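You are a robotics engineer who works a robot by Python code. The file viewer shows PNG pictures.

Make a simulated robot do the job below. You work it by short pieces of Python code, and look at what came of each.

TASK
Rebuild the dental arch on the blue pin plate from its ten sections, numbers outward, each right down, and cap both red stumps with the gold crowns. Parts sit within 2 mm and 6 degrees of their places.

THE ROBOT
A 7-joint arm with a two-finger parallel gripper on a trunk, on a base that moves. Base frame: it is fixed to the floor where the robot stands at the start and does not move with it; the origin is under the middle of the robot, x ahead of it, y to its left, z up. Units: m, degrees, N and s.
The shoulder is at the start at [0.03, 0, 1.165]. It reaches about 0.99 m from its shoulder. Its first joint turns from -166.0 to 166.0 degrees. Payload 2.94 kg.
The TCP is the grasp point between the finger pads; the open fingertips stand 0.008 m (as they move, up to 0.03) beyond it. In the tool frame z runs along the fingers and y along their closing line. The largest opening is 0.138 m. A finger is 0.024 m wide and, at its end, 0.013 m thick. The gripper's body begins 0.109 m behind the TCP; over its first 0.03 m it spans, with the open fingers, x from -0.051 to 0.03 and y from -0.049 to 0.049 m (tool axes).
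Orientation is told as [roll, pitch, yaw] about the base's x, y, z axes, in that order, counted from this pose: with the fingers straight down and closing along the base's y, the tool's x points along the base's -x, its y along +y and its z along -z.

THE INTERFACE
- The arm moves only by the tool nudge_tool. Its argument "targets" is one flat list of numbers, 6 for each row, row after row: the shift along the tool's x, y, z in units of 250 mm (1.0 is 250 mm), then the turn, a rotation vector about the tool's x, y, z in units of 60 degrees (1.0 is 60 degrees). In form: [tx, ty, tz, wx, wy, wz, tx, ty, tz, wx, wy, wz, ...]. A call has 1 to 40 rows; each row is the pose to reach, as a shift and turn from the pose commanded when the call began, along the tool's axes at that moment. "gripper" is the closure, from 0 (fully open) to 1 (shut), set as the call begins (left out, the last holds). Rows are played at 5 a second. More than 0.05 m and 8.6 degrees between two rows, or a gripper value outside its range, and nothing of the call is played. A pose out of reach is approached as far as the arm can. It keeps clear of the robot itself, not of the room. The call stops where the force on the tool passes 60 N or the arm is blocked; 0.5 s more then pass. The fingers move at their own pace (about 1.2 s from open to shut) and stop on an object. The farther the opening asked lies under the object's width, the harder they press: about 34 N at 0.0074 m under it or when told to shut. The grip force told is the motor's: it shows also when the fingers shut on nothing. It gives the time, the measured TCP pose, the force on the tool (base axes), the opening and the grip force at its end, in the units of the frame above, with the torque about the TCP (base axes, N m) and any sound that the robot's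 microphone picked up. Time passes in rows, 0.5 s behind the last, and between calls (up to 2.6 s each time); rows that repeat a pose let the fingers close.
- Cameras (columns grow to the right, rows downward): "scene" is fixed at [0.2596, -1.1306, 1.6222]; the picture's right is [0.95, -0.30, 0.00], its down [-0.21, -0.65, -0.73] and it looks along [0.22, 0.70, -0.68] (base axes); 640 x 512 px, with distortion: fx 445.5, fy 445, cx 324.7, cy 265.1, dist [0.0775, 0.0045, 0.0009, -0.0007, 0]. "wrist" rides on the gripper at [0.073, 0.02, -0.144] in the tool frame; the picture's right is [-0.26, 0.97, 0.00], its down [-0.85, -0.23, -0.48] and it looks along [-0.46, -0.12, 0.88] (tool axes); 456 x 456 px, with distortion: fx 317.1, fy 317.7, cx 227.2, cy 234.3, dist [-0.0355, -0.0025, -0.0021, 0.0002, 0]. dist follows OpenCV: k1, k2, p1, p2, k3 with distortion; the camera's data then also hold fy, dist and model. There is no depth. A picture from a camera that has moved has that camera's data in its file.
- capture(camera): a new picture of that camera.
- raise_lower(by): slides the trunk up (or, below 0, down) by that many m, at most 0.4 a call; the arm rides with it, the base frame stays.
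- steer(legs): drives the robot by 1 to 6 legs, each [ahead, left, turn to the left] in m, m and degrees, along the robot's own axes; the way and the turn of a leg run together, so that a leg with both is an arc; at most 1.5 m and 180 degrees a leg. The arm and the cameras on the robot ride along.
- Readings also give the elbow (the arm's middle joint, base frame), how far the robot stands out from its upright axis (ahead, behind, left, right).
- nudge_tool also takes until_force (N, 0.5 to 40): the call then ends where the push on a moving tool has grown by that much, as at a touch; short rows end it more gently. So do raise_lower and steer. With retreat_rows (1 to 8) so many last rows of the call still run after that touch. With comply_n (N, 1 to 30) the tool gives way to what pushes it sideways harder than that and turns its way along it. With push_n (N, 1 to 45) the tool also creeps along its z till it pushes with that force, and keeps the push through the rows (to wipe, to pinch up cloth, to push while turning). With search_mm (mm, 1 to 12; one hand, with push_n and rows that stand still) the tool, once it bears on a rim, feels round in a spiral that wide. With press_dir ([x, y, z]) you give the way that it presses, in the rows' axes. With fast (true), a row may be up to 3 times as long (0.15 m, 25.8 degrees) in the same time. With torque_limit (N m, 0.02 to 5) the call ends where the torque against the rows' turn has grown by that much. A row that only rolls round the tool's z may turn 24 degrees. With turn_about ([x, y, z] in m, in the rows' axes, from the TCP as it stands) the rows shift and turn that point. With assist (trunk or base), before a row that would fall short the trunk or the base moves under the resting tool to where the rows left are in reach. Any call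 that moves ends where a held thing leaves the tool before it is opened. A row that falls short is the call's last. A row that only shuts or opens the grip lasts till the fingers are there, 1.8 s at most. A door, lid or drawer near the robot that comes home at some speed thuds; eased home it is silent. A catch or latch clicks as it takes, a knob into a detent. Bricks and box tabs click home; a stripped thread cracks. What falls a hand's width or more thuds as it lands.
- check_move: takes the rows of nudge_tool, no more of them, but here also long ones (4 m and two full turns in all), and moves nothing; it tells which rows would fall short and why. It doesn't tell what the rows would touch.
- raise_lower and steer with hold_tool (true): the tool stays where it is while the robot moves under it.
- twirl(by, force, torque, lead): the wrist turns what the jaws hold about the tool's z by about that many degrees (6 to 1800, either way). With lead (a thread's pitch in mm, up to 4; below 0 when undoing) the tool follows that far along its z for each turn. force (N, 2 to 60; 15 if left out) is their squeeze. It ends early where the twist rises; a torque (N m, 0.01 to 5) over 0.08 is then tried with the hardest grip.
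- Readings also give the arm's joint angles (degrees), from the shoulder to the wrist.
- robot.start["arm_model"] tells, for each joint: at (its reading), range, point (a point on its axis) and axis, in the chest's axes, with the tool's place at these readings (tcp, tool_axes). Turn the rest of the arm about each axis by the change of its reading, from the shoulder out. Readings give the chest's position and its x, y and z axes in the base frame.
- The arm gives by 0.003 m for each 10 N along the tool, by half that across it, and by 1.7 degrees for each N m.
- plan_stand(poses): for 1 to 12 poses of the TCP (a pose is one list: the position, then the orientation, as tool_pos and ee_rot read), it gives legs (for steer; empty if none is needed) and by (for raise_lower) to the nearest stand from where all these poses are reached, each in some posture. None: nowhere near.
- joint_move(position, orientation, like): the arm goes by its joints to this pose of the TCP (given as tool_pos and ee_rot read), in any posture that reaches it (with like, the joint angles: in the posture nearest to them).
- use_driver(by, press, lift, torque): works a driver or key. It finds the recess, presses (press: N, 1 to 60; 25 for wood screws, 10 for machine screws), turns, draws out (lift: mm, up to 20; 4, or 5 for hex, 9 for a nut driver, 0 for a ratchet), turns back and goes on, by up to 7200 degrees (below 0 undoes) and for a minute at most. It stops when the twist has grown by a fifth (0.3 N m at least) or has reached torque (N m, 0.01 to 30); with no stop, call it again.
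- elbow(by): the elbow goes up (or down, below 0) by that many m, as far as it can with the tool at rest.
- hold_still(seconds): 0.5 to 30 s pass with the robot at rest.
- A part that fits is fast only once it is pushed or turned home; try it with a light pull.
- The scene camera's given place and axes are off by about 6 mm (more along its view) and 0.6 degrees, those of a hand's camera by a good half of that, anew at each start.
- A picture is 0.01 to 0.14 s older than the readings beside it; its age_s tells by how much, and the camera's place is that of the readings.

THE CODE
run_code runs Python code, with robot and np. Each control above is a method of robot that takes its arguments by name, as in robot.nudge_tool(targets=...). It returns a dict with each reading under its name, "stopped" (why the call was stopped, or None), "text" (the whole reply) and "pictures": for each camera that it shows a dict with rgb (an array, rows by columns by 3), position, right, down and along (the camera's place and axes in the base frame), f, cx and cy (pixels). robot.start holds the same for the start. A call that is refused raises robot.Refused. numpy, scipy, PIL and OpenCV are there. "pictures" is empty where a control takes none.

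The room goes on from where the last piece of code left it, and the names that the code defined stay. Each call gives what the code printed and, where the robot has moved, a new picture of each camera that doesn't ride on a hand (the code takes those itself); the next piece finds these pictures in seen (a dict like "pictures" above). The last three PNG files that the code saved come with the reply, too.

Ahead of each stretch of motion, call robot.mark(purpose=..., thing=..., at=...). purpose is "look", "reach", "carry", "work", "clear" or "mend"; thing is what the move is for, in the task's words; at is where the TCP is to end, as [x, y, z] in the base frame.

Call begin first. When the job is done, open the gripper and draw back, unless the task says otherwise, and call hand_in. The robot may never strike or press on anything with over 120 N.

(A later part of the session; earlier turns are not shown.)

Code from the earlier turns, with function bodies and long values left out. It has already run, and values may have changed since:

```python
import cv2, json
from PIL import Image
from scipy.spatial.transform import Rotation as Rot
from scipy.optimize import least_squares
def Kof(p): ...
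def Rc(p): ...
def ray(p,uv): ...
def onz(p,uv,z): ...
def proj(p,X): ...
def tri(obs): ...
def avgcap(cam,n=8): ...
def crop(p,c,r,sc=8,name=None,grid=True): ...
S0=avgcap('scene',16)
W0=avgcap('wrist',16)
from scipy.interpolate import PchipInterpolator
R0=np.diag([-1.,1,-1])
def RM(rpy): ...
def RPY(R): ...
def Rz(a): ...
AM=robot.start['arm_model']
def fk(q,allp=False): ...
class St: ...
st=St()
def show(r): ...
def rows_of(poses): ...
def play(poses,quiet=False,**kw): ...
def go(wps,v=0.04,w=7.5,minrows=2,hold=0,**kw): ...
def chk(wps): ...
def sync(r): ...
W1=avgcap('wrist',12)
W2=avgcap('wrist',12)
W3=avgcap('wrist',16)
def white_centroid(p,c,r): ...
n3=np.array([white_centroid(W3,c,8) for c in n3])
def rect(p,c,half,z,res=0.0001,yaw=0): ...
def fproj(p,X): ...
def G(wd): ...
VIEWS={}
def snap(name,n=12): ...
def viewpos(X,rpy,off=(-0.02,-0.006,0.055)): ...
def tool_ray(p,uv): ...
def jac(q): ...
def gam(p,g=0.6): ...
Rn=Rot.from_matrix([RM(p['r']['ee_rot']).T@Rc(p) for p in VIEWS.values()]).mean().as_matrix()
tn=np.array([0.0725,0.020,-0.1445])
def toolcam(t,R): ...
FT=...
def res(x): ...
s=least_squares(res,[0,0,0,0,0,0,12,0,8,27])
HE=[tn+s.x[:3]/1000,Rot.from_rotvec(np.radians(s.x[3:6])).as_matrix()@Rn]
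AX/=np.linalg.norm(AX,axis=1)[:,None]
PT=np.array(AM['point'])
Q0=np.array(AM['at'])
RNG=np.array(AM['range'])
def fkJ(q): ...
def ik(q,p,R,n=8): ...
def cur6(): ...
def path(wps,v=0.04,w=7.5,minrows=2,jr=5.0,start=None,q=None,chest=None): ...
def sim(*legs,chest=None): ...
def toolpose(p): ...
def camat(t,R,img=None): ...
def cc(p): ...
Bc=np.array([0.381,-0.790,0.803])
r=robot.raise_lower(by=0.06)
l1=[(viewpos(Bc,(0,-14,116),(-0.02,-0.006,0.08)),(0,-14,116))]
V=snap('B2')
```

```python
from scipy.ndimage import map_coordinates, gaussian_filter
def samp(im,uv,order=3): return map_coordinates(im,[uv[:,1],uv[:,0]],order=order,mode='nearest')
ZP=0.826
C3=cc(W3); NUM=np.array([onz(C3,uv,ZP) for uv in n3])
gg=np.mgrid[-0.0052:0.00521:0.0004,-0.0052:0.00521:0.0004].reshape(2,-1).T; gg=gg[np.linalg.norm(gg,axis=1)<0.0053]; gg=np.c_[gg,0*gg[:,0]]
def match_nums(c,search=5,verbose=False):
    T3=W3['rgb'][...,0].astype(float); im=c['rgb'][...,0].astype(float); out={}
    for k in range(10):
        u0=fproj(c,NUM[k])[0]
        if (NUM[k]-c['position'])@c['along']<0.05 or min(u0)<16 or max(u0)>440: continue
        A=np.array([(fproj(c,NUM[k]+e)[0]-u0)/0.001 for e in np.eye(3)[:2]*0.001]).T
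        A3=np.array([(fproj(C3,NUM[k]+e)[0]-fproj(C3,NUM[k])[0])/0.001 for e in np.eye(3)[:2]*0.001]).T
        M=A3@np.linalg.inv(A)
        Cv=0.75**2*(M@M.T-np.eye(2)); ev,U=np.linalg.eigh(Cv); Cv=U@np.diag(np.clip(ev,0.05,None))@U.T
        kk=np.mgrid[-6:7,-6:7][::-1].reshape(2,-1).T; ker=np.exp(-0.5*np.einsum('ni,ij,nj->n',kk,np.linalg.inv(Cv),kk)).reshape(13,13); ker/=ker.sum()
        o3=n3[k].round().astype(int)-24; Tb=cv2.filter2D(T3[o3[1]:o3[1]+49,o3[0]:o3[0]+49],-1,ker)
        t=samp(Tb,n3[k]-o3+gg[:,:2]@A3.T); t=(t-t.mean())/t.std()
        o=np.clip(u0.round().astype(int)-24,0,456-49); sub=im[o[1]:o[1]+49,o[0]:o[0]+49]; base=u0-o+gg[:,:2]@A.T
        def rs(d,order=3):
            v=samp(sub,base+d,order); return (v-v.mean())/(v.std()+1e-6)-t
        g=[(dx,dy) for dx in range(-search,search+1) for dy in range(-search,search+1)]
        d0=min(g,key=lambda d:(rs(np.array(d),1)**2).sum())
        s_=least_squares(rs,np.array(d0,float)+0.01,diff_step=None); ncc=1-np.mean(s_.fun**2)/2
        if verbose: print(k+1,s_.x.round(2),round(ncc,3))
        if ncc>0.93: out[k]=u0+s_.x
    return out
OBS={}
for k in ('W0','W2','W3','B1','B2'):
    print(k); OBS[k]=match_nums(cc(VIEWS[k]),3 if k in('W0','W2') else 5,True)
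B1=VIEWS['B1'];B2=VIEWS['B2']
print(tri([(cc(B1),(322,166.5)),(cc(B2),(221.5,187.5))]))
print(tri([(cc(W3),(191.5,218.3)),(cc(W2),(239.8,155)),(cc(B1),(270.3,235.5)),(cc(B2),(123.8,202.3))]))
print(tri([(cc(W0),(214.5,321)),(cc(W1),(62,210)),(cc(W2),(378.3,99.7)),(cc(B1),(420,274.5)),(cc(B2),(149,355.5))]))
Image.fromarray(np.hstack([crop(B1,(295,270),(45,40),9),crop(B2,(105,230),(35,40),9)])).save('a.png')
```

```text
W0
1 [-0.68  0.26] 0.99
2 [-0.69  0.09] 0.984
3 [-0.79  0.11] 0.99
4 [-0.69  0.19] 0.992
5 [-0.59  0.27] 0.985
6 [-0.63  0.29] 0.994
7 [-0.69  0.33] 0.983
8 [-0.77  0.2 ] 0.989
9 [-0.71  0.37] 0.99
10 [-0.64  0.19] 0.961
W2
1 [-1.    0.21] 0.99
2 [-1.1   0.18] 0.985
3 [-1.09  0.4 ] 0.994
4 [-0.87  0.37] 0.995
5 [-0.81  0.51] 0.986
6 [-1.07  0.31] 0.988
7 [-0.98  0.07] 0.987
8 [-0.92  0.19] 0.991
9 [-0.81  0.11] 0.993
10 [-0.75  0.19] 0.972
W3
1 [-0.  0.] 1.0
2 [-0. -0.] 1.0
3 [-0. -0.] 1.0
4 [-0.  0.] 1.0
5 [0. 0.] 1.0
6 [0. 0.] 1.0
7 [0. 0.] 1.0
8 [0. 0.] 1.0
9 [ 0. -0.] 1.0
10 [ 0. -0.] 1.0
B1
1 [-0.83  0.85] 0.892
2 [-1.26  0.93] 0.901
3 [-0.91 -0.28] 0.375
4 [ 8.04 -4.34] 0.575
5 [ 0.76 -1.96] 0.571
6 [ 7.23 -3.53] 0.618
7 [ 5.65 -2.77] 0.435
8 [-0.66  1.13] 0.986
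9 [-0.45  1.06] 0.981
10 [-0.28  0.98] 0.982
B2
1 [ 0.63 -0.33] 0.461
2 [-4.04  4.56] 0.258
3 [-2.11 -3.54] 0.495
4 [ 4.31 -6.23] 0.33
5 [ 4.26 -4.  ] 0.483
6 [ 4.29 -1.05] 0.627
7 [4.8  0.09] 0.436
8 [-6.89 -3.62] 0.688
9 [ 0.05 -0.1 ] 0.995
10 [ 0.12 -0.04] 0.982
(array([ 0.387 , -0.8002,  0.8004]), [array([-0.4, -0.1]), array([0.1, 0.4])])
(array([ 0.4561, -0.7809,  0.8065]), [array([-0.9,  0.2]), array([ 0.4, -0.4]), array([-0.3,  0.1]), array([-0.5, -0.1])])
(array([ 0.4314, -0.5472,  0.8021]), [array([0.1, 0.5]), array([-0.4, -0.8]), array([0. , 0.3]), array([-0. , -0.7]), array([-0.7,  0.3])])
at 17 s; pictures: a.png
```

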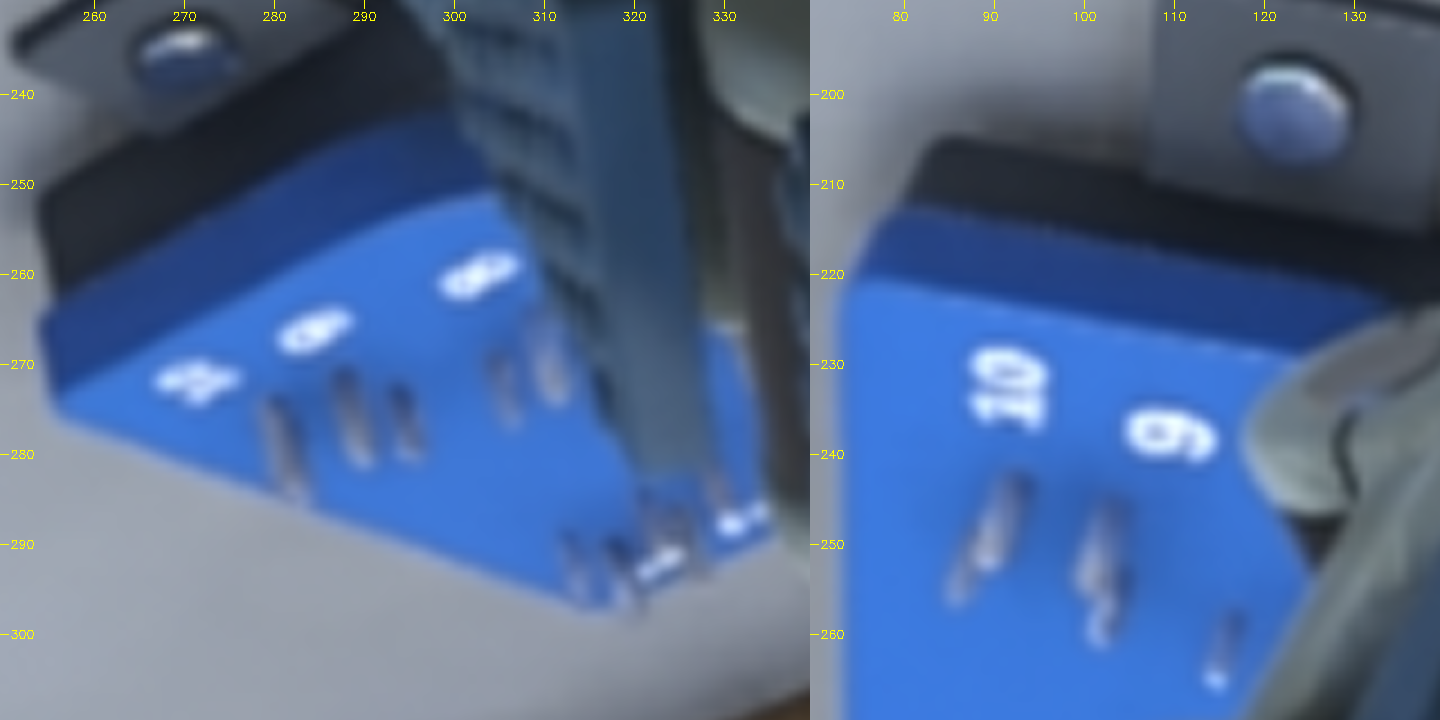

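```python
LM={'screw':{'W3':(191.5,218.3),'W2':(239.8,155),'B1':(270.3,236.3),'B2':(123.2,202.2)},'box':{'W0':(214.5,321),'W1':(62,210),'W2':(378.3,99.7),'B1':(420,274.5),'B2':(149,355.5)},'Bc':{'B1':(322,166.5),'B2':(221.5,187.5)}}
CAM={}
def BA(names):
    global NUM,ZP,C3,TIPZ
    nf=len(FT); lm=list(LM); TP={k:toolpose(VIEWS[k]) for k in names}
    def unpack(x):
        he=(tn+x[:3]/1000,cv2.Rodrigues(np.radians(x[3:6]))[0]@Rn); i=8+nf
        N=np.c_[NUM[:,:2]+x[i:i+20].reshape(10,2)/1000,np.full(10,ZP+x[i+20]/1000)]; i+=21
        L=x[i:i+3*len(lm)].reshape(-1,3)/1000; i+=3*len(lm); D=x[i:].reshape(-1,6); cams={}
        for k,d in zip(names,D):
            t=TP[k][0]+d[:3]/1000;R=cv2.Rodrigues(np.radians(d[3:]))[0]@TP[k][1]; cams[k]=toolcam(t+R@he[0],R@he[1]); cams[k].update(rgb=VIEWS[k]['rgb'],t=t,R=R)
        return he,N,L,D,cams
    def res(x):
        he,N,L,D,cams=unpack(x); c=toolcam(*he); e=[]
        for i,(wd,uv) in enumerate(FT):
            h=x[6]/1000;y=wd/2+x[7]/1000;z=x[8+i]/1000
            e+=list(np.nan_to_num((fproj(c,np.array([[h,-y,z],[-h,-y,z],[h,y,z],[-h,y,z]]))-uv)/0.35).ravel())
        for k in names:
            o=OBS.get(k,{})
            if o: e+=list(((fproj(cams[k],N[list(o)])-np.array(list(o.values())))/0.12).ravel())
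            for j,l in enumerate(lm):
                if k in LM[l]: e+=list((fproj(cams[k],L[j])[0]-LM[l][k])/0.5)
        return np.r_[e,x[:3]/3,x[3:6]/0.3,(x[8]-8)/0.5,x[7]/1,(D[:,:3]/0.6).ravel(),(D[:,3:]/0.1).ravel()]
    x0=np.r_[(HE[0]-tn)*1000,0,0,0,12,0.5,8,[28]*(nf-1),np.zeros(21),np.ravel([tri([(cc(VIEWS[k]),u) for k,u in LM[l].items()])[0]*1000 for l in lm]),np.zeros(6*len(names))]
    s_=least_squares(res,x0,loss='soft_l1',f_scale=2); he,N,L,D,cams=unpack(s_.x)
    HE[0],HE[1]=he; NUM=N; ZP=N[0,2]; CAM.update(cams); C3=CAM['W3']; TIPZ=s_.x[8:8+nf]
    print('he',s_.x[:8+nf].round(2),'sd',np.sqrt(np.diag(np.linalg.inv(s_.jac.T@s_.jac)))[:8+nf].round(2),'ZP',ZP,'rms',np.sqrt(np.mean(s_.fun**2))); print(L); print(dict(zip(names,D.round(2).tolist())))
BA(['W0','W1','W2','W3','B1','B2'])
# wedge fit from the lying views
def lying(x):
    az=x[3]; u=np.array([np.cos(az),np.sin(az),0]); n=np.array([-np.sin(az),np.cos(az),0]); z=np.array([0,0,1.]); O=x[:3]; Ro,dep,th=x[4:7]
    C=O-n*Ro; m=n*np.cos(th)+z*np.sin(th)
    return dict(ob=O,ib=O-n*dep,ot=C+m*Ro,it=C+m*(Ro-dep),u=u,n=n,C=C,m=m)
def dline(c,a,b,uv):
    A,B=fproj(c,np.array([a,b])); d=(B-A)/np.linalg.norm(B-A); w_=np.array(uv)-A; return d[0]*w_[1]-d[1]*w_[0]
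def rs(x):
    L=lying(x);c1,c2=CAM['B1'],CAM['B2'];u=L['u']*0.01
    return np.r_[fproj(c2,L['ob'])[0]-(221.5,187.5),fproj(c2,L['ib'])[0]-(202.5,193.5),fproj(c2,L['ot'])[0]-(219,197.5),fproj(c2,L['it'])[0]-(200.9,197.5),fproj(c1,L['ob'])[0]-(322,166.6),
      dline(c2,L['it'],L['it']+u,(206.8,210)),dline(c2,L['ot'],L['ot']+u,(224.2,210)),dline(c1,L['ob'],L['ob']+u,(337,166.8)),dline(c1,L['ot'],L['ot']+u,(338,182.8)),dline(c1,L['ob'],L['ib'],(316,177.5)),dline(c2,L['ob'],L['ob']+u,(226.7,198))]
s=least_squares(rs,[0.387,-0.80,0.80,2.2,0.022,0.0146,0.6],x_scale=[.001,.001,.001,.1,.001,.001,.1]); print(s.x,np.degrees(s.x[[3,6]]),s.fun.round(1)); LB=lying(s.x); print(LB)
def onplane(c,uv,P,N):
    o,d=ray(c,uv); return o+d*((P-o)@N)/(d@N)
th=s.x[6]; mid=LB['n']*np.cos(th/2)+np.array([0,0,np.sin(th/2)]); tt=np.cross(LB['u'],mid)
for uv in [(216.5,192.8),(206.3,194.9)]:
    X=onplane(CAM['B2'],uv,LB['C'],LB['u'])-LB['C']; print('hole r,t',X@mid-(s.x[4]-s.x[5]/2),X@tt)
for uv in [(201,197.5),(205,206.3),(208,212.3),(210,214.3),(213,216.6),(216,216.6),(224,216.5),(225.2,212.5),(222,204.5)]:
    X=onplane(CAM['B2'],uv,LB['C'],np.cross(LB['u'],LB['m']))-LB['C']; print('profile',round(1000*(X@LB['m']-(s.x[4]-s.x[5]/2)),1),round(1000*X@LB['u'],1))
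a,b=onz(CAM['W3'],(122,208.7),s.x[2]),onz(CAM['W3'],(135,223),s.x[2]); e=(a-b)/np.linalg.norm(a-b); print(a,b,np.linalg.norm(a-b))
for uv in [(119,212.5),(116.7,216.5),(116.5,219),(117.7,222.5),(120,225.3),(126,231.7),(128,232.3),(130.5,231),(133,227)]:
    X=onplane(CAM['W3'],uv,a,np.cross(e,[0,0,1]))-(a+b)/2; print('profile W3',round(1000*X@e,1),round(1000*X[2],1))
```

```text
he [-3.3  -2.03  3.28  0.05 -0.03  0.08 11.86  0.57  7.81 28.68] sd [0.37 0.3  0.65 0.08 0.1  0.07 0.09 0.18 0.5  0.64] ZP 0.8265186109632089 rms 0.48667757471815826
[[ 0.4563 -0.7803  0.8065]
 [ 0.4309 -0.546   0.8021]
 [ 0.3868 -0.7991  0.7993]]
{'W0': [0.17, -0.03, 0.14, 0.03, -0.04, 0.0], 'W1': [-0.35, -0.03, -0.07, 0.01, 0.07, -0.06], 'W2': [0.08, 0.29, 0.1, 0.04, -0.02, 0.04], 'W3': [0.42, -0.27, -0.28, 0.0, 0.02, -0.02], 'B1': [-0.42, -0.12, -0.2, -0.05, -0.02, 0.04], 'B2': [0.09, 0.17, 0.31, 0.07, 0.0, -0.05]}
[ 0.3866 -0.7996  0.7997  2.0899  0.0251  0.0155  0.48  ] [119.7419  27.5027] [ 0.4 -0.  -0.1  0.2 -0.   0.2  0.1  0.1 -0.3 -0.2  0.1  0.1 -0.1  0.  -0.1 -0.4]
{'ob': array([ 0.3866, -0.7996,  0.7997]), 'ib': array([ 0.4001, -0.7919,  0.7997]), 'ot': array([ 0.3891, -0.7982,  0.8113]), 'it': array([ 0.401 , -0.7914,  0.8041]), 'u': array([-0.4961,  0.8683,  0.    ]), 'n': array([-0.8683, -0.4961,  0.    ]), 'C': array([ 0.4084, -0.7872,  0.7997]), 'm': array([-0.7701, -0.44  ,  0.4618])}
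hole r,t 0.0038042186103582655 -0.00042598333718929694
hole r,t -0.004245033779275379 7.665521565090518e-05
profile -7.7 -0.1
profile -7.9 8.6
profile -7.8 14.7
profile -6.8 16.7
profile -5.0 19.0
profile -2.3 18.9
profile 5.0 18.4
profile 7.6 14.3
profile 7.8 6.4
[ 0.4382 -0.8298  0.7997] [ 0.4518 -0.8251  0.7997] 0.014399917552755152
profile W3 7.4 7.1
profile W3 7.1 13.3
profile W3 6.2 15.9
profile W3 4.1 17.9
profile W3 1.6 18.2
profile W3 -4.6 18.2
profile W3 -6.1 16.8
profile W3 -7.2 13.0
profile W3 -7.4 6.4
at 17 s; pictures: none, as the robot has not moved
```

```python
ZB=0.7998; TZ=0.030
def pickB(al,uc=0.0115,h=0.001):
    R=RM((0,al,119.7)); corner=LB['ob']-LB['n']*0.0081+LB['u']*uc; corner[2]=ZB+h
    return corner-R@np.array([-0.012,0,TZ])
def sim2(base,legs,hd=0,z=None):
    ch0=np.array(st.r['chest position']); ch1=np.array([base[0],base[1],z or ch0[2]]); q=st.r['joint angles']; h0=st.r['robot x, y, heading'][2]
    for a in np.linspace(0,1,40): Ca=Rz(h0+(hd-h0)*a); q=ik(q,Ca.T@(st.p-(ch0+(ch1-ch0)*a)),Ca.T@st.R)
    print('base',base,q.round()); s6=None
    for wps in legs:
        P,_=path(wps,start=s6,q=q,chest=(ch1,Ca)); q=st.Q[-1]; s6=st.Y[-1]
        print('  ',len(P),'rows q',q.round(),'margin',np.minimum(st.Q-RNG[:,0],RNG[:,1]-st.Q).min(0).round(),'elbow',(Ca@fkJ(q)[3][3]+ch1).round(2),'wrist',(Ca@fkJ(q)[3][5]+ch1).round(2))
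pg=pickB(65); print(pg)
for b in [(-0.1,-0.58),(-0.08,-0.45),(0,-0.3),(-0.05,-0.75)]:
    sim2(b,[[((0.36,-0.81,0.88),(0,45,119)),(pg+[0,0,0.03],(0,65,119.7))],[((0.38,-0.83,0.88),(0,30,110)),((0.41,-0.85,0.84),(0,-25,100))],[((0.44,-0.72,0.88),(0,0,100))]])
```

```text
[ 0.377  -0.7664  0.8244]
base (-0.1, -0.58) [  64.   74.   54.   81.  -51.   65. -118.]
   39 rows q [  25.   77.   28.  120. -133.   94.   -9.] margin [99. 41. 93. 19. 31. 21. 54.] elbow [ 0.26 -0.72  1.28] wrist [ 0.25 -0.55  0.97]
   42 rows q [  64.   88.   60.   62.  -48.   75. -116.] margin [98. 30. 87. 25. 31. 21. 56.] elbow [ 0.11 -0.89  1.22] wrist [ 0.43 -0.96  1.09]
   17 rows q [ 51.  67.  52.  94. -65.  54. -73.] margin [100.  30.  87.  53.  99.  40.  56.] elbow [ 0.17 -0.83  1.35] wrist [ 0.44 -0.72  1.15]
base (-0.08, -0.45) [  67.   80.   54.   60.  -50.   75. -136.]
   47 rows q [  53.   79.   31.  121. -156.   91.  -23.] margin [91. 38. 93. 23.  8. 24. 36.] elbow [ 0.18 -0.73  1.27] wrist [ 0.25 -0.55  0.97]
   64 rows q [  54.   98.   62.   15.  -49.   95. -141.] margin [91. 20. 85. 10.  8. 19. 30.] elbow [ 0.19 -0.72  1.16] wrist [ 0.43 -0.96  1.09]
   37 rows q [   2.  117.   58.  -64.  -51.  104. -154.] margin [110.   1.  85. -66. 113.  10.  15.] elbow [ 0.26 -0.43  1.05] wrist [ 0.44 -0.72  1.15]
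base (0, -0.3) [  65.   91.   52.   21.  -50.   90. -164.]
   61 rows q [  92.   86.   40.  118. -183.   76.  -47.] margin [ 69.  27.  95.  19. -19.  25.   8.] elbow [ 0.04 -0.66  1.23] wrist [ 0.25 -0.55  0.97]
   606 rows q [127.  60.  58. 160. -48.  49. -97.] margin [  37.  -13.   85. -119.  -19.  -25.  -32.] elbow [-0.14 -0.57  1.39] wrist [ 0.1  -0.46  1.16]
   807 rows q [  24.  116.   52.  -57.  -47.  103. -167.] margin [  59.   -6.   77. -112.  104.  -21.  -33.] elbow [ 0.33 -0.4   1.05] wrist [ 0.44 -0.72  1.15]
base (-0.05, -0.75) [ 58.  65.  54. 109. -55.  49. -92.]
   33 rows q [  -7.   76.   27.  118. -104.   93.    5.] margin [106.  42.  93.  12.  54.  22.  80.] elbow [ 0.33 -0.69  1.28] wrist [ 0.25 -0.55  0.97]
   35 rows q [ 66.  79.  57.  98. -51.  53. -92.] margin [98. 39. 90. 19. 59. 22. 80.] elbow [ 0.15 -1.06  1.28] wrist [ 0.43 -0.96  1.09]
   16 rows q [ 34.  59.  48. 109. -66.  45. -47.] margin [98. 39. 90. 37. 98. 62. 80.] elbow [ 0.26 -0.91  1.39] wrist [ 0.44 -0.72  1.15]
at 17 s; pictures: none, as the robot has not moved
```

```python
robot.mark(purpose='mend',thing='fallen arch section 6',at=pg.tolist())
r=robot.steer(legs=[[-0.115,-0.05,0]],hold_tool=True); sync(r)
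l=[((0.372,-0.80,0.88),(0,40,119)),(pg+[0,0,0.028],(0,65,119.7))]
sim(l); chk(l)
```

```text
t 20.2 stop None pos [0.3936, -0.8276, 0.8761] rot [0.0, -13.8, 116.1] F [0.7, -0.2, 0.8] T [-0.04, 0.0, 0.03] w 0.06 gf 0.1 q [63.9, 69.9, 53.8, 92.7, -51.5, 59.1, -110.0] base [-0.0788, -0.632, -0.2] chest [-0.0776, -0.6299, 1.224]
36 rows q [  15.   76.   26.  122. -124.   95.   -2.] margin [100.  42.  93.  17.  39.  20.  62.] elbow [ 0.3  -0.71  1.28] err 0.0
36 rows
every row is in reach
at 20 s; pictures: scene
```

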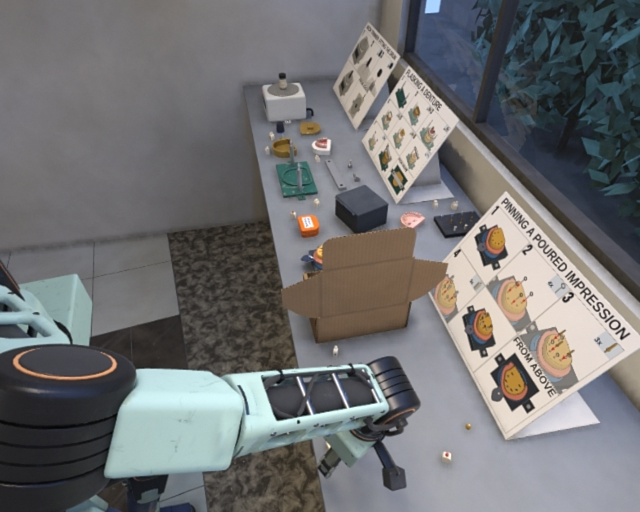

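```python
go(l,gripper=G(0.027))
V=snap('B3'); c=cc(V); crop(V,(228,228),228,3,'w.png')
def overlay(c,cen,r,sc,segs,name=None,pts=(),g=None):
    o=crop(gam(c,g) if g else c,cen,r,sc); 
    if np.isscalar(r): r=(r,r)
    x0=np.array([int(round(cen[0]-r[0])),int(round(cen[1]-r[1]))])
    f=lambda X:((fproj(c,np.array(X))-x0)*sc+(sc-1)/2)
    for sg in segs: cv2.polylines(o,[(f(sg)*16).round().astype(np.int32)],False,(255,0,0),1,cv2.LINE_AA,4)
    for X in pts: cv2.circle(o,tuple((f(X)[0]*16).round().astype(int).tolist()),40,(0,255,0),-1,cv2.LINE_AA,4)
    if name: Image.fromarray(o).save(name)
    return o
u=LB['u']*0.014; ring=[LB[k] for k in('ob','ib','it','ot','ob')]
overlay(c,fproj(c,LB['ot'])[0],45,11,[ring,[a+u for a in ring]]+[[a,a+u] for a in ring],'a.png'); OBS['B3']=match_nums(c,5,True)
```

```text
t 27.6 stop None pos [0.3756, -0.7649, 0.8524] rot [-0.1, 64.8, 119.8] F [0.3, 0.7, -0.5] T [0.01, 0.0, -0.01] w 0.0273 gf 0.0 q [13.9, 75.8, 25.6, 122.5, -123.4, 94.4, -0.6] base [-0.0789, -0.6321, -0.2] chest [-0.0757, -0.6305, 1.2238]
   > joints allow a turn about the tool's z of: [190.0, -190.0]
   meas-cmd mm [-1.4  1.5  0. ]
1 [-2.87  1.65] 0.995
2 [-2.93  1.63] 0.985
3 [-2.96  1.67] 0.997
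4 [-2.88  1.54] 0.995
5 [-2.9   1.53] 0.994
6 [-8.02 -6.74] 0.569
7 [-2.98  1.36] 0.844
8 [-2.84  1.44] 0.992
9 [-2.73  1.37] 0.991
10 [-2.68  1.24] 0.978
at 28 s; pictures: scene, w.png, a.png
```

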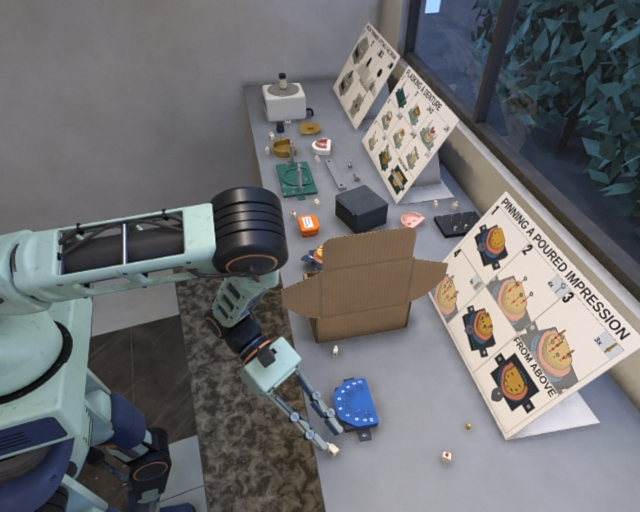

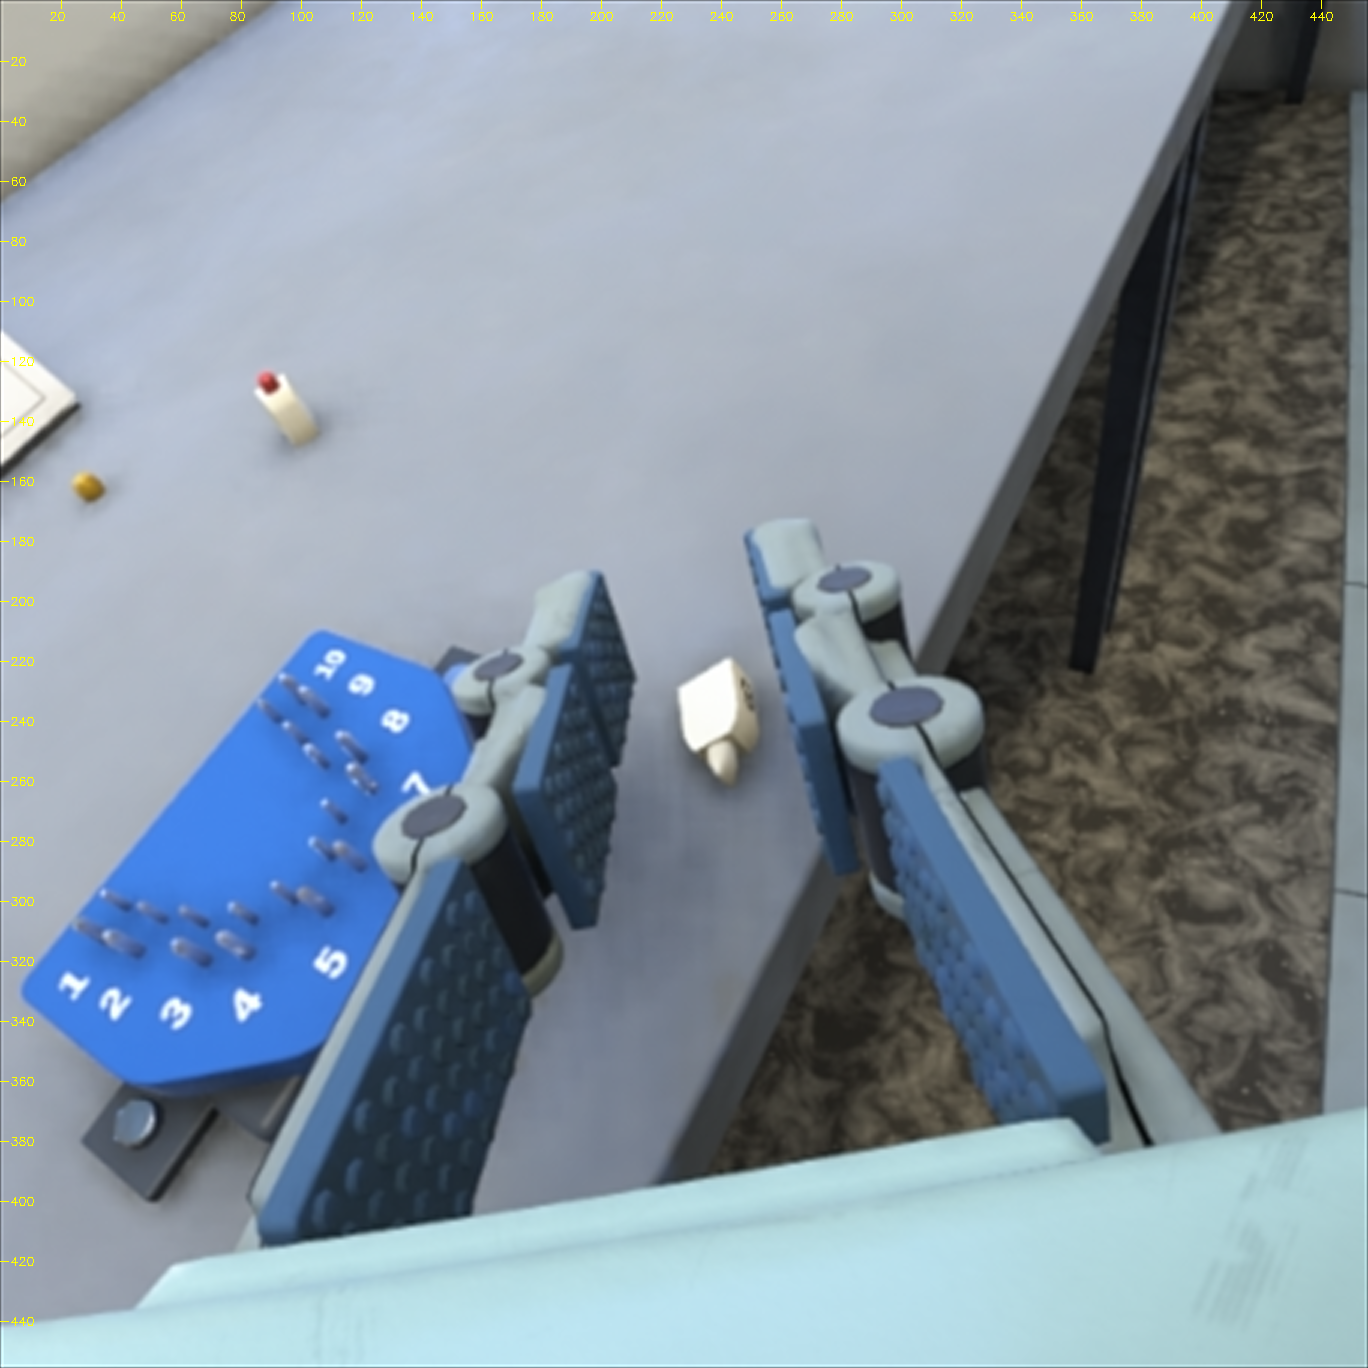

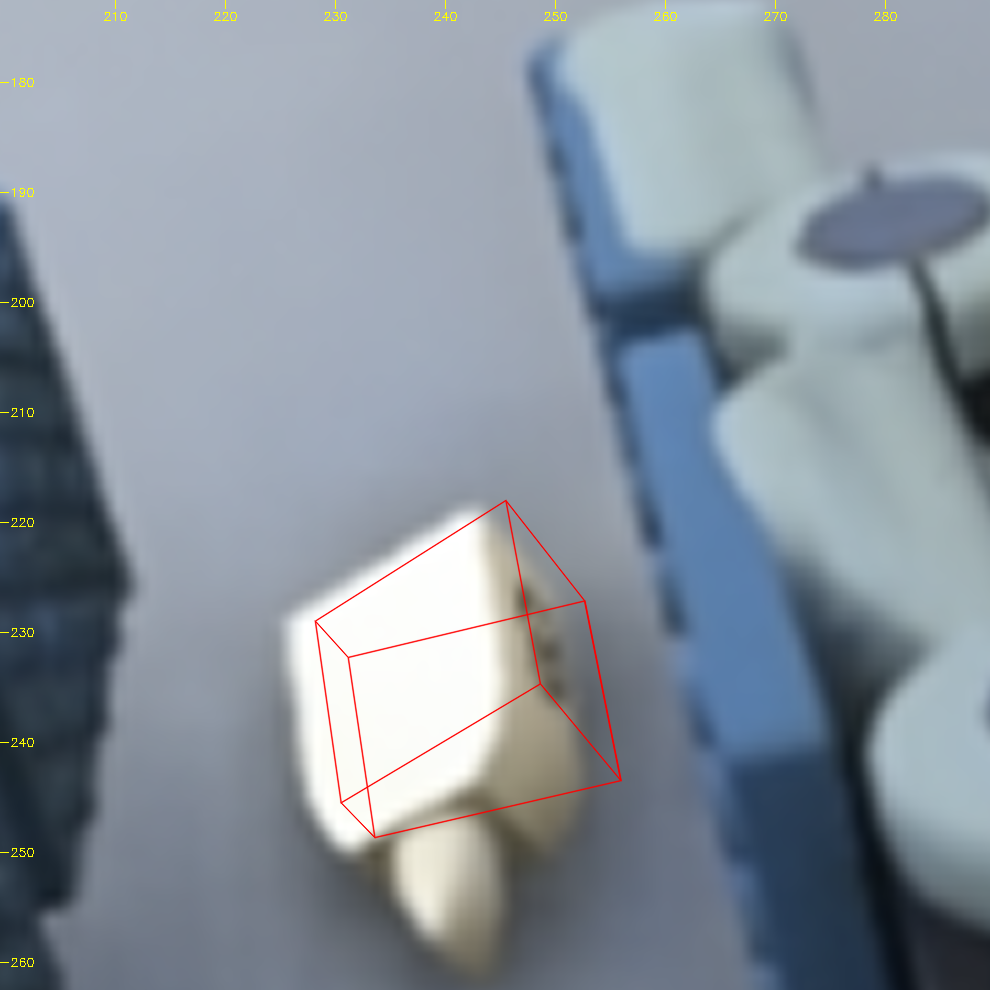

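```python
STAND={'W0':0,'W1':0,'W2':1,'W3':1,'B1':1,'B2':1,'B3':2}
def BA(names):
    global NUM,ZP,C3,TIPZ
    nf=len(FT); lm=list(LM); TP={k:toolpose(VIEWS[k]) for k in names}; ss=sorted({STAND[k] for k in names}-{1})
    def unpack(x):
        he=(tn+x[:3]/1000,cv2.Rodrigues(np.radians(x[3:6]))[0]@Rn); i=8+nf
        N=np.c_[NUM[:,:2]+x[i:i+20].reshape(10,2)/1000,np.full(10,ZP+x[i+20]/1000)]; i+=21
        L=x[i:i+3*len(lm)].reshape(-1,3)/1000; i+=3*len(lm); SO=x[i:i+3*len(ss)].reshape(-1,3); i+=3*len(ss); D=x[i:].reshape(-1,6); cams={}
        for k,d in zip(names,D):
            so=SO[ss.index(STAND[k])] if STAND[k] in ss else np.zeros(3)
            t=TP[k][0]+(d[:3]+[so[0],so[1],0])/1000;R=cv2.Rodrigues(np.radians(d[3:]+[0,0,so[2]]))[0]@TP[k][1]; cams[k]=toolcam(t+R@he[0],R@he[1]); cams[k].update(rgb=VIEWS[k]['rgb'],t=t,R=R)
        return he,N,L,D,cams,SO
    def res(x):
        he,N,L,D,cams,SO=unpack(x); c=toolcam(*he); e=[]
        for i,(wd,uv) in enumerate(FT):
            h=x[6]/1000;y=wd/2+x[7]/1000;z=x[8+i]/1000
            e+=list(np.nan_to_num((fproj(c,np.array([[h,-y,z],[-h,-y,z],[h,y,z],[-h,y,z]]))-uv)/0.35).ravel())
        for k in names:
            o=OBS.get(k,{})
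            if o: e+=list(((fproj(cams[k],N[list(o)])-np.array(list(o.values())))/0.1).ravel())
            for j,l in enumerate(lm):
                if k in LM[l]: e+=list((fproj(cams[k],L[j])[0]-LM[l][k])/0.5)
        return np.r_[e,x[:3]/3,x[3:6]/0.3,(x[8]-8)/0.5,x[7]/1,(D[:,:3]/0.6).ravel(),(D[:,3:]/0.1).ravel(),(SO/[3,3,0.2]).ravel()]
    x0=np.r_[(HE[0]-tn)*1000,0,0,0,12,0.5,8,[28]*(nf-1),np.zeros(21),np.ravel([tri([(cc(VIEWS[k]),u) for k,u in LM[l].items()])[0]*1000 for l in lm]),np.zeros(3*len(ss)+6*len(names))]
    s_=least_squares(res,x0,loss='soft_l1',f_scale=2); he,N,L,D,cams,SO=unpack(s_.x)
    HE[0],HE[1]=he; NUM=N; ZP=N[0,2]; CAM.update(cams); C3=CAM['W3']; TIPZ=s_.x[8:8+nf]
    print('he',s_.x[:8+nf].round(2),'sd',np.sqrt(np.diag(np.linalg.inv(s_.jac.T@s_.jac)))[:8+nf].round(2),'ZP',ZP,'rms',np.sqrt(np.mean(s_.fun**2))); print(L,SO); print(dict(zip(names,D.round(2).tolist())))
nan=(np.nan,np.nan)
FT.append((0.027,[(200.3,190.5),(211.6,225.8),(247.5,178),nan]))
BA(['W0','W1','W2','W3','B1','B2','B3'])
def rs2(x):
    L=lying(x);c=CAM['B3'];u=L['u']*0.01
    return np.r_[rs(x),fproj(c,L['ot'])[0]-(243,218.8),fproj(c,L['it'])[0]-(225.6,229.2),dline(c,L['it'],L['it']+u,(227,242)),dline(c,L['ot'],L['ot']+u,(245.2,233))]
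s=least_squares(rs2,s.x,x_scale=[.001,.001,.001,.1,.001,.001,.1]); print(s.x,np.degrees(s.x[[3,6]]),s.fun.round(1)); LB=lying(s.x)
print(CAM['B3']['t'],RPY(CAM['B3']['R']),st.p,pickB(65))
c=CAM['B3']; overlay(c,(230,205),40,12,[[c['t']+c['R']@np.array([a,b,TIPZ[2]/1000-z]) for a,z in((0.012,0.03),(0.012,0),(-0.012,0),(-0.012,0.03))] for b in(-0.014,0.014)],'a.png');
```

```text
he [-3.33 -2.32  3.62 -0.   -0.06  0.02 11.77  0.41  7.81 28.53 28.84] sd [0.31 0.27 0.59 0.07 0.08 0.07 0.08 0.13 0.48 0.59 0.64] ZP 0.8262782169019071 rms 0.5237622822668768
[[ 0.4564 -0.7801  0.8063]
 [ 0.4307 -0.5458  0.802 ]
 [ 0.3869 -0.7989  0.799 ]] [[-0.7099 -0.4633 -0.0387]
 [-1.4554 -0.9161 -0.0674]]
{'W0': [0.3, 0.02, 0.18, 0.03, -0.05, 0.05], 'W1': [-0.33, -0.04, -0.06, 0.0, 0.07, -0.06], 'W2': [-0.03, 0.22, 0.01, 0.02, 0.0, 0.04], 'W3': [0.35, -0.08, -0.36, 0.0, 0.02, -0.01], 'B1': [-0.53, -0.19, -0.26, -0.05, -0.01, 0.03], 'B2': [0.27, 0.1, 0.34, 0.07, -0.0, -0.06], 'B3': [-0.06, -0.04, 0.16, 0.01, 0.01, -0.02]}
[ 0.3867 -0.7996  0.7996  2.0818  0.0261  0.0154  0.4634] [119.281   26.5537] [ 0.5 -0.1 -0.  -0.1  0.2  0.1  0.2  0.1 -0.3 -0.1  0.   0.1 -0.3 -0.1 -0.2 -0.4 -0.1  0.  -0.1  0.2  0.1  0.2]
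[ 0.3745 -0.7652  0.8528] [ -0.0084  64.726  119.7647] [ 0.377  -0.7664  0.8524] [ 0.3772 -0.7664  0.8244]
at 28 s; pictures: a.png
```

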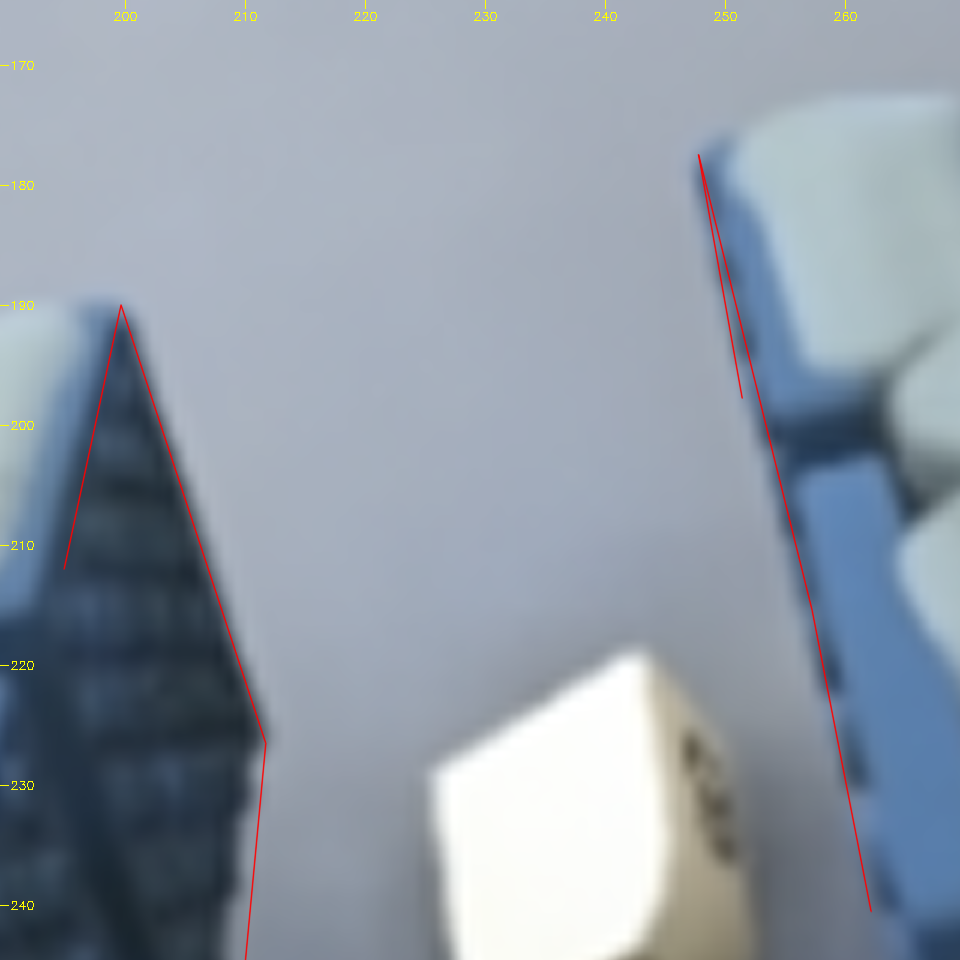

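```python
TZ=0.0285
def anchor(c): st.p=c['t'].copy(); st.R=c['R'].copy()
def grip(wd,n=2): return play([(st.p,st.R)]*n,gripper=G(wd))
anchor(CAM['B3'])
pg=pickB(70,0.010,0.0008)
robot.mark(purpose='mend',thing='fallen arch section 6',at=pg.tolist())
r=go([(pg+[0,0,0.015],(0,68.5,119.5)),(pg,(0,70,119.5))],v=0.005,until_force=5)
if not r['stopped']: grip(0.012)
V=snap('B4'); crop(V,(228,228),228,3,'w.png'); crop(V,(230,210),40,12,'a.png');
```

```text
t 29.7 stop None pos [0.3802, -0.767, 0.8212] rot [1.1, 70.3, 120.7] F [-0.4, 0.4, 1.6] T [0.01, -0.01, 0.0] w 0.0273 gf 0.0 q [9.7, 83.7, 21.9, 114.6, -123.6, 98.1, 1.5] base [-0.0789, -0.6321, -0.2] chest [-0.0759, -0.6306, 1.2239]
   > joints allow a turn about the tool's z of: [180.0, -190.0]
   meas-cmd mm [ 2.6  0.2 -0.4]
t 30.5 stop None pos [0.3801, -0.767, 0.8211] rot [1.1, 70.2, 120.6] F [0.1, 0.1, 0.5] T [0.0, 0.02, 0.0] w 0.016 gf 16.5 q [9.7, 83.7, 21.9, 114.6, -123.6, 98.1, 1.5] base [-0.0789, -0.6321, -0.2] chest [-0.0758, -0.6307, 1.2238]
   > mean force: [0.19, 0.25, 0.38]
   > joints allow a turn about the tool's z of: [180.0, -190.0]
   meas-cmd mm [ 2.5  0.2 -0.5]
at 31 s; pictures: scene, w.png, a.png
```

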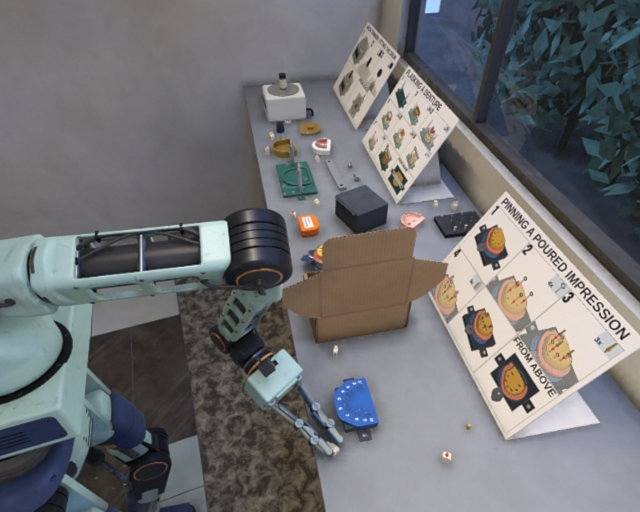

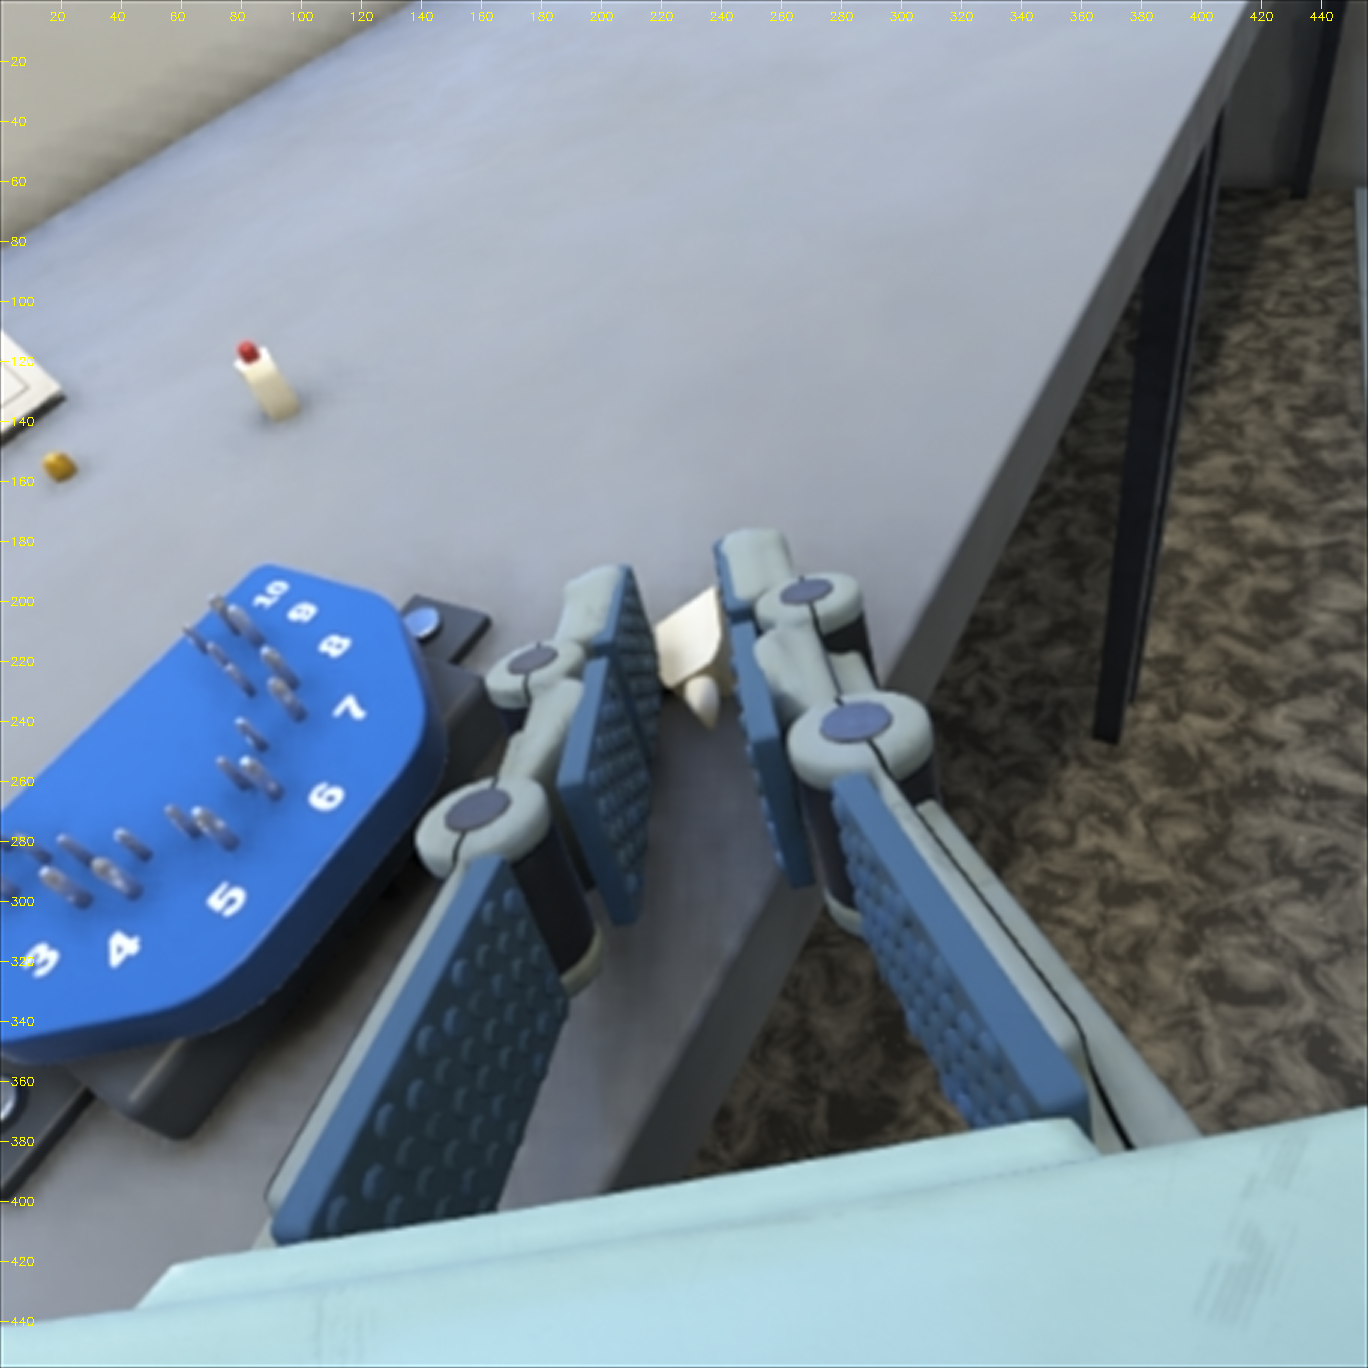

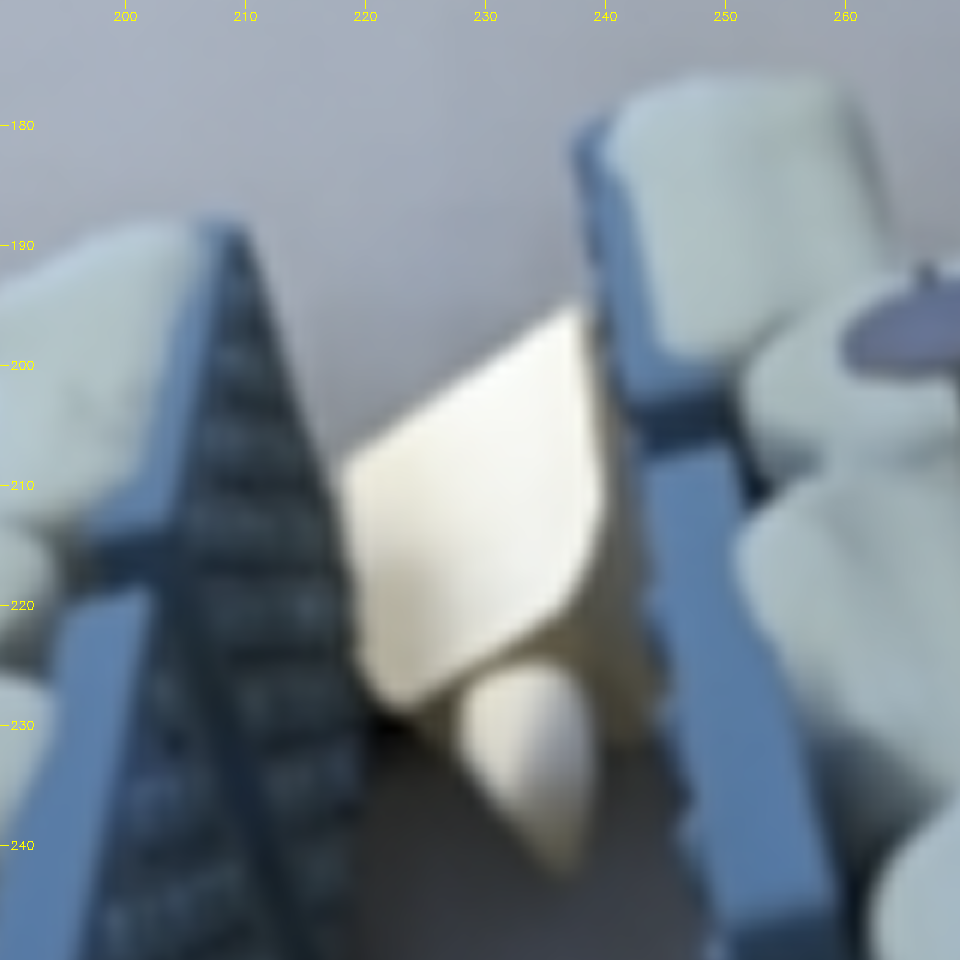

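```python
def locate(name,search=6,verbose=False):
    p=VIEWS[name]; t,R=toolpose(p); o=match_nums(cc(p),search,verbose); OBS[name]=o; STAND[name]=st.stand
    def mk(d): 
        t2=t+d[:3]/1000;R2=cv2.Rodrigues(np.radians(d[3:]))[0]@R; c=camat(t2,R2,p['rgb']); c.update(t=t2,R=R2); return c
    if o:
        s_=least_squares(lambda d:np.r_[((fproj(mk(d),NUM[list(o)])-np.array(list(o.values())))/0.1).ravel(),d/[3,3,0.6,0.08,0.08,0.2]],np.zeros(6),loss='soft_l1',f_scale=2)
        print('locate',[k+1 for k in o],'d',s_.x.round(2),'rms px',(np.sqrt(np.mean(s_.fun[:-6]**2))*0.1).round(2)); c=mk(s_.x)
    else: c=mk(np.zeros(6)); print('no numbers seen')
    CAM[name]=c; print('  true',c['t'],RPY(c['R']).round(2),'true-cmd mm',((c['t']-p['cmd'][0])*1000).round(2),'deg',np.degrees(cv2.Rodrigues(c['R']@p['cmd'][1].T)[0].ravel()).round(2)); return c
st.stand=2
c=locate('B4'); anchor(c)
bc=(LB['ob']+LB['ib']+LB['ot']+LB['it'])/4; bt=c['R'].T@(bc-c['t']); ut=c['R'].T@LB['u']; print(bt,ut)
rp=(0,-20,100); print(RM(rp)@ut)
tgt=np.array([0.43,-0.835,ZB])-RM(rp)@bt
l=[(st.p+[0,0,0.04],(0,68,119.5)),((0.39,-0.805,0.885),(0,30,112)),(tgt+[0,0,0.045],(0,-17,101)),(tgt+[0,0,0.012],rp)]
sim(l)
robot.mark(purpose='mend',thing='fallen arch section 6',at=tgt.tolist())
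go(l,jr=6.5)
V=snap('B5'); crop(V,(228,228),228,3,'w.png'); crop(V,(230,210),40,12,'a.png'); c=locate('B5')
```

```text
locate [4, 5, 6, 7, 8, 9, 10] d [-0.67  0.71 -0.47 -0.05 -0.01  0.07] rms px 0.03
  true [ 0.3792 -0.7671  0.8211] [  1.02  70.34 120.64] true-cmd mm [ 1.52  0.14 -0.56] deg [-0.47  0.13  0.18]
[-0.0056  0.0008  0.036 ] [-0.3364 -0.0069 -0.9417]
[ 0.0079 -0.0047  1.    ]
39 rows q [  64.   81.   57.   77.  -49.   64. -105.] margin [100.  34.  89.  20.  40.  17.  67.] elbow [ 0.14 -0.94  1.26] err 0.0
t 38.8 stop None pos [0.4329, -0.8551, 0.844] rot [-0.4, -20.0, 99.8] F [-0.6, 0.5, 0.5] T [-0.01, -0.01, 0.02] w 0.016 gf 16.5 q [63.8, 81.2, 56.7, 76.4, -49.0, 63.7, -105.5] base [-0.0789, -0.6321, -0.2] chest [-0.0778, -0.6298, 1.2246]
   > joints allow a turn about the tool's z of: [330.0, -70.0]
   meas-cmd mm [-0.9 -2.9  0.3]
locate [4, 5, 6, 7, 8] d [ 0.6   1.38 -0.12 -0.01 -0.    0.15] rms px 0.07
  true [ 0.4336 -0.8535  0.8436] [ -0.42 -20.02  99.92] true-cmd mm [-0.24 -1.29 -0.13] deg [ 0.09 -0.38 -0.22]
at 39 s; pictures: scene, w.png, a.png
```

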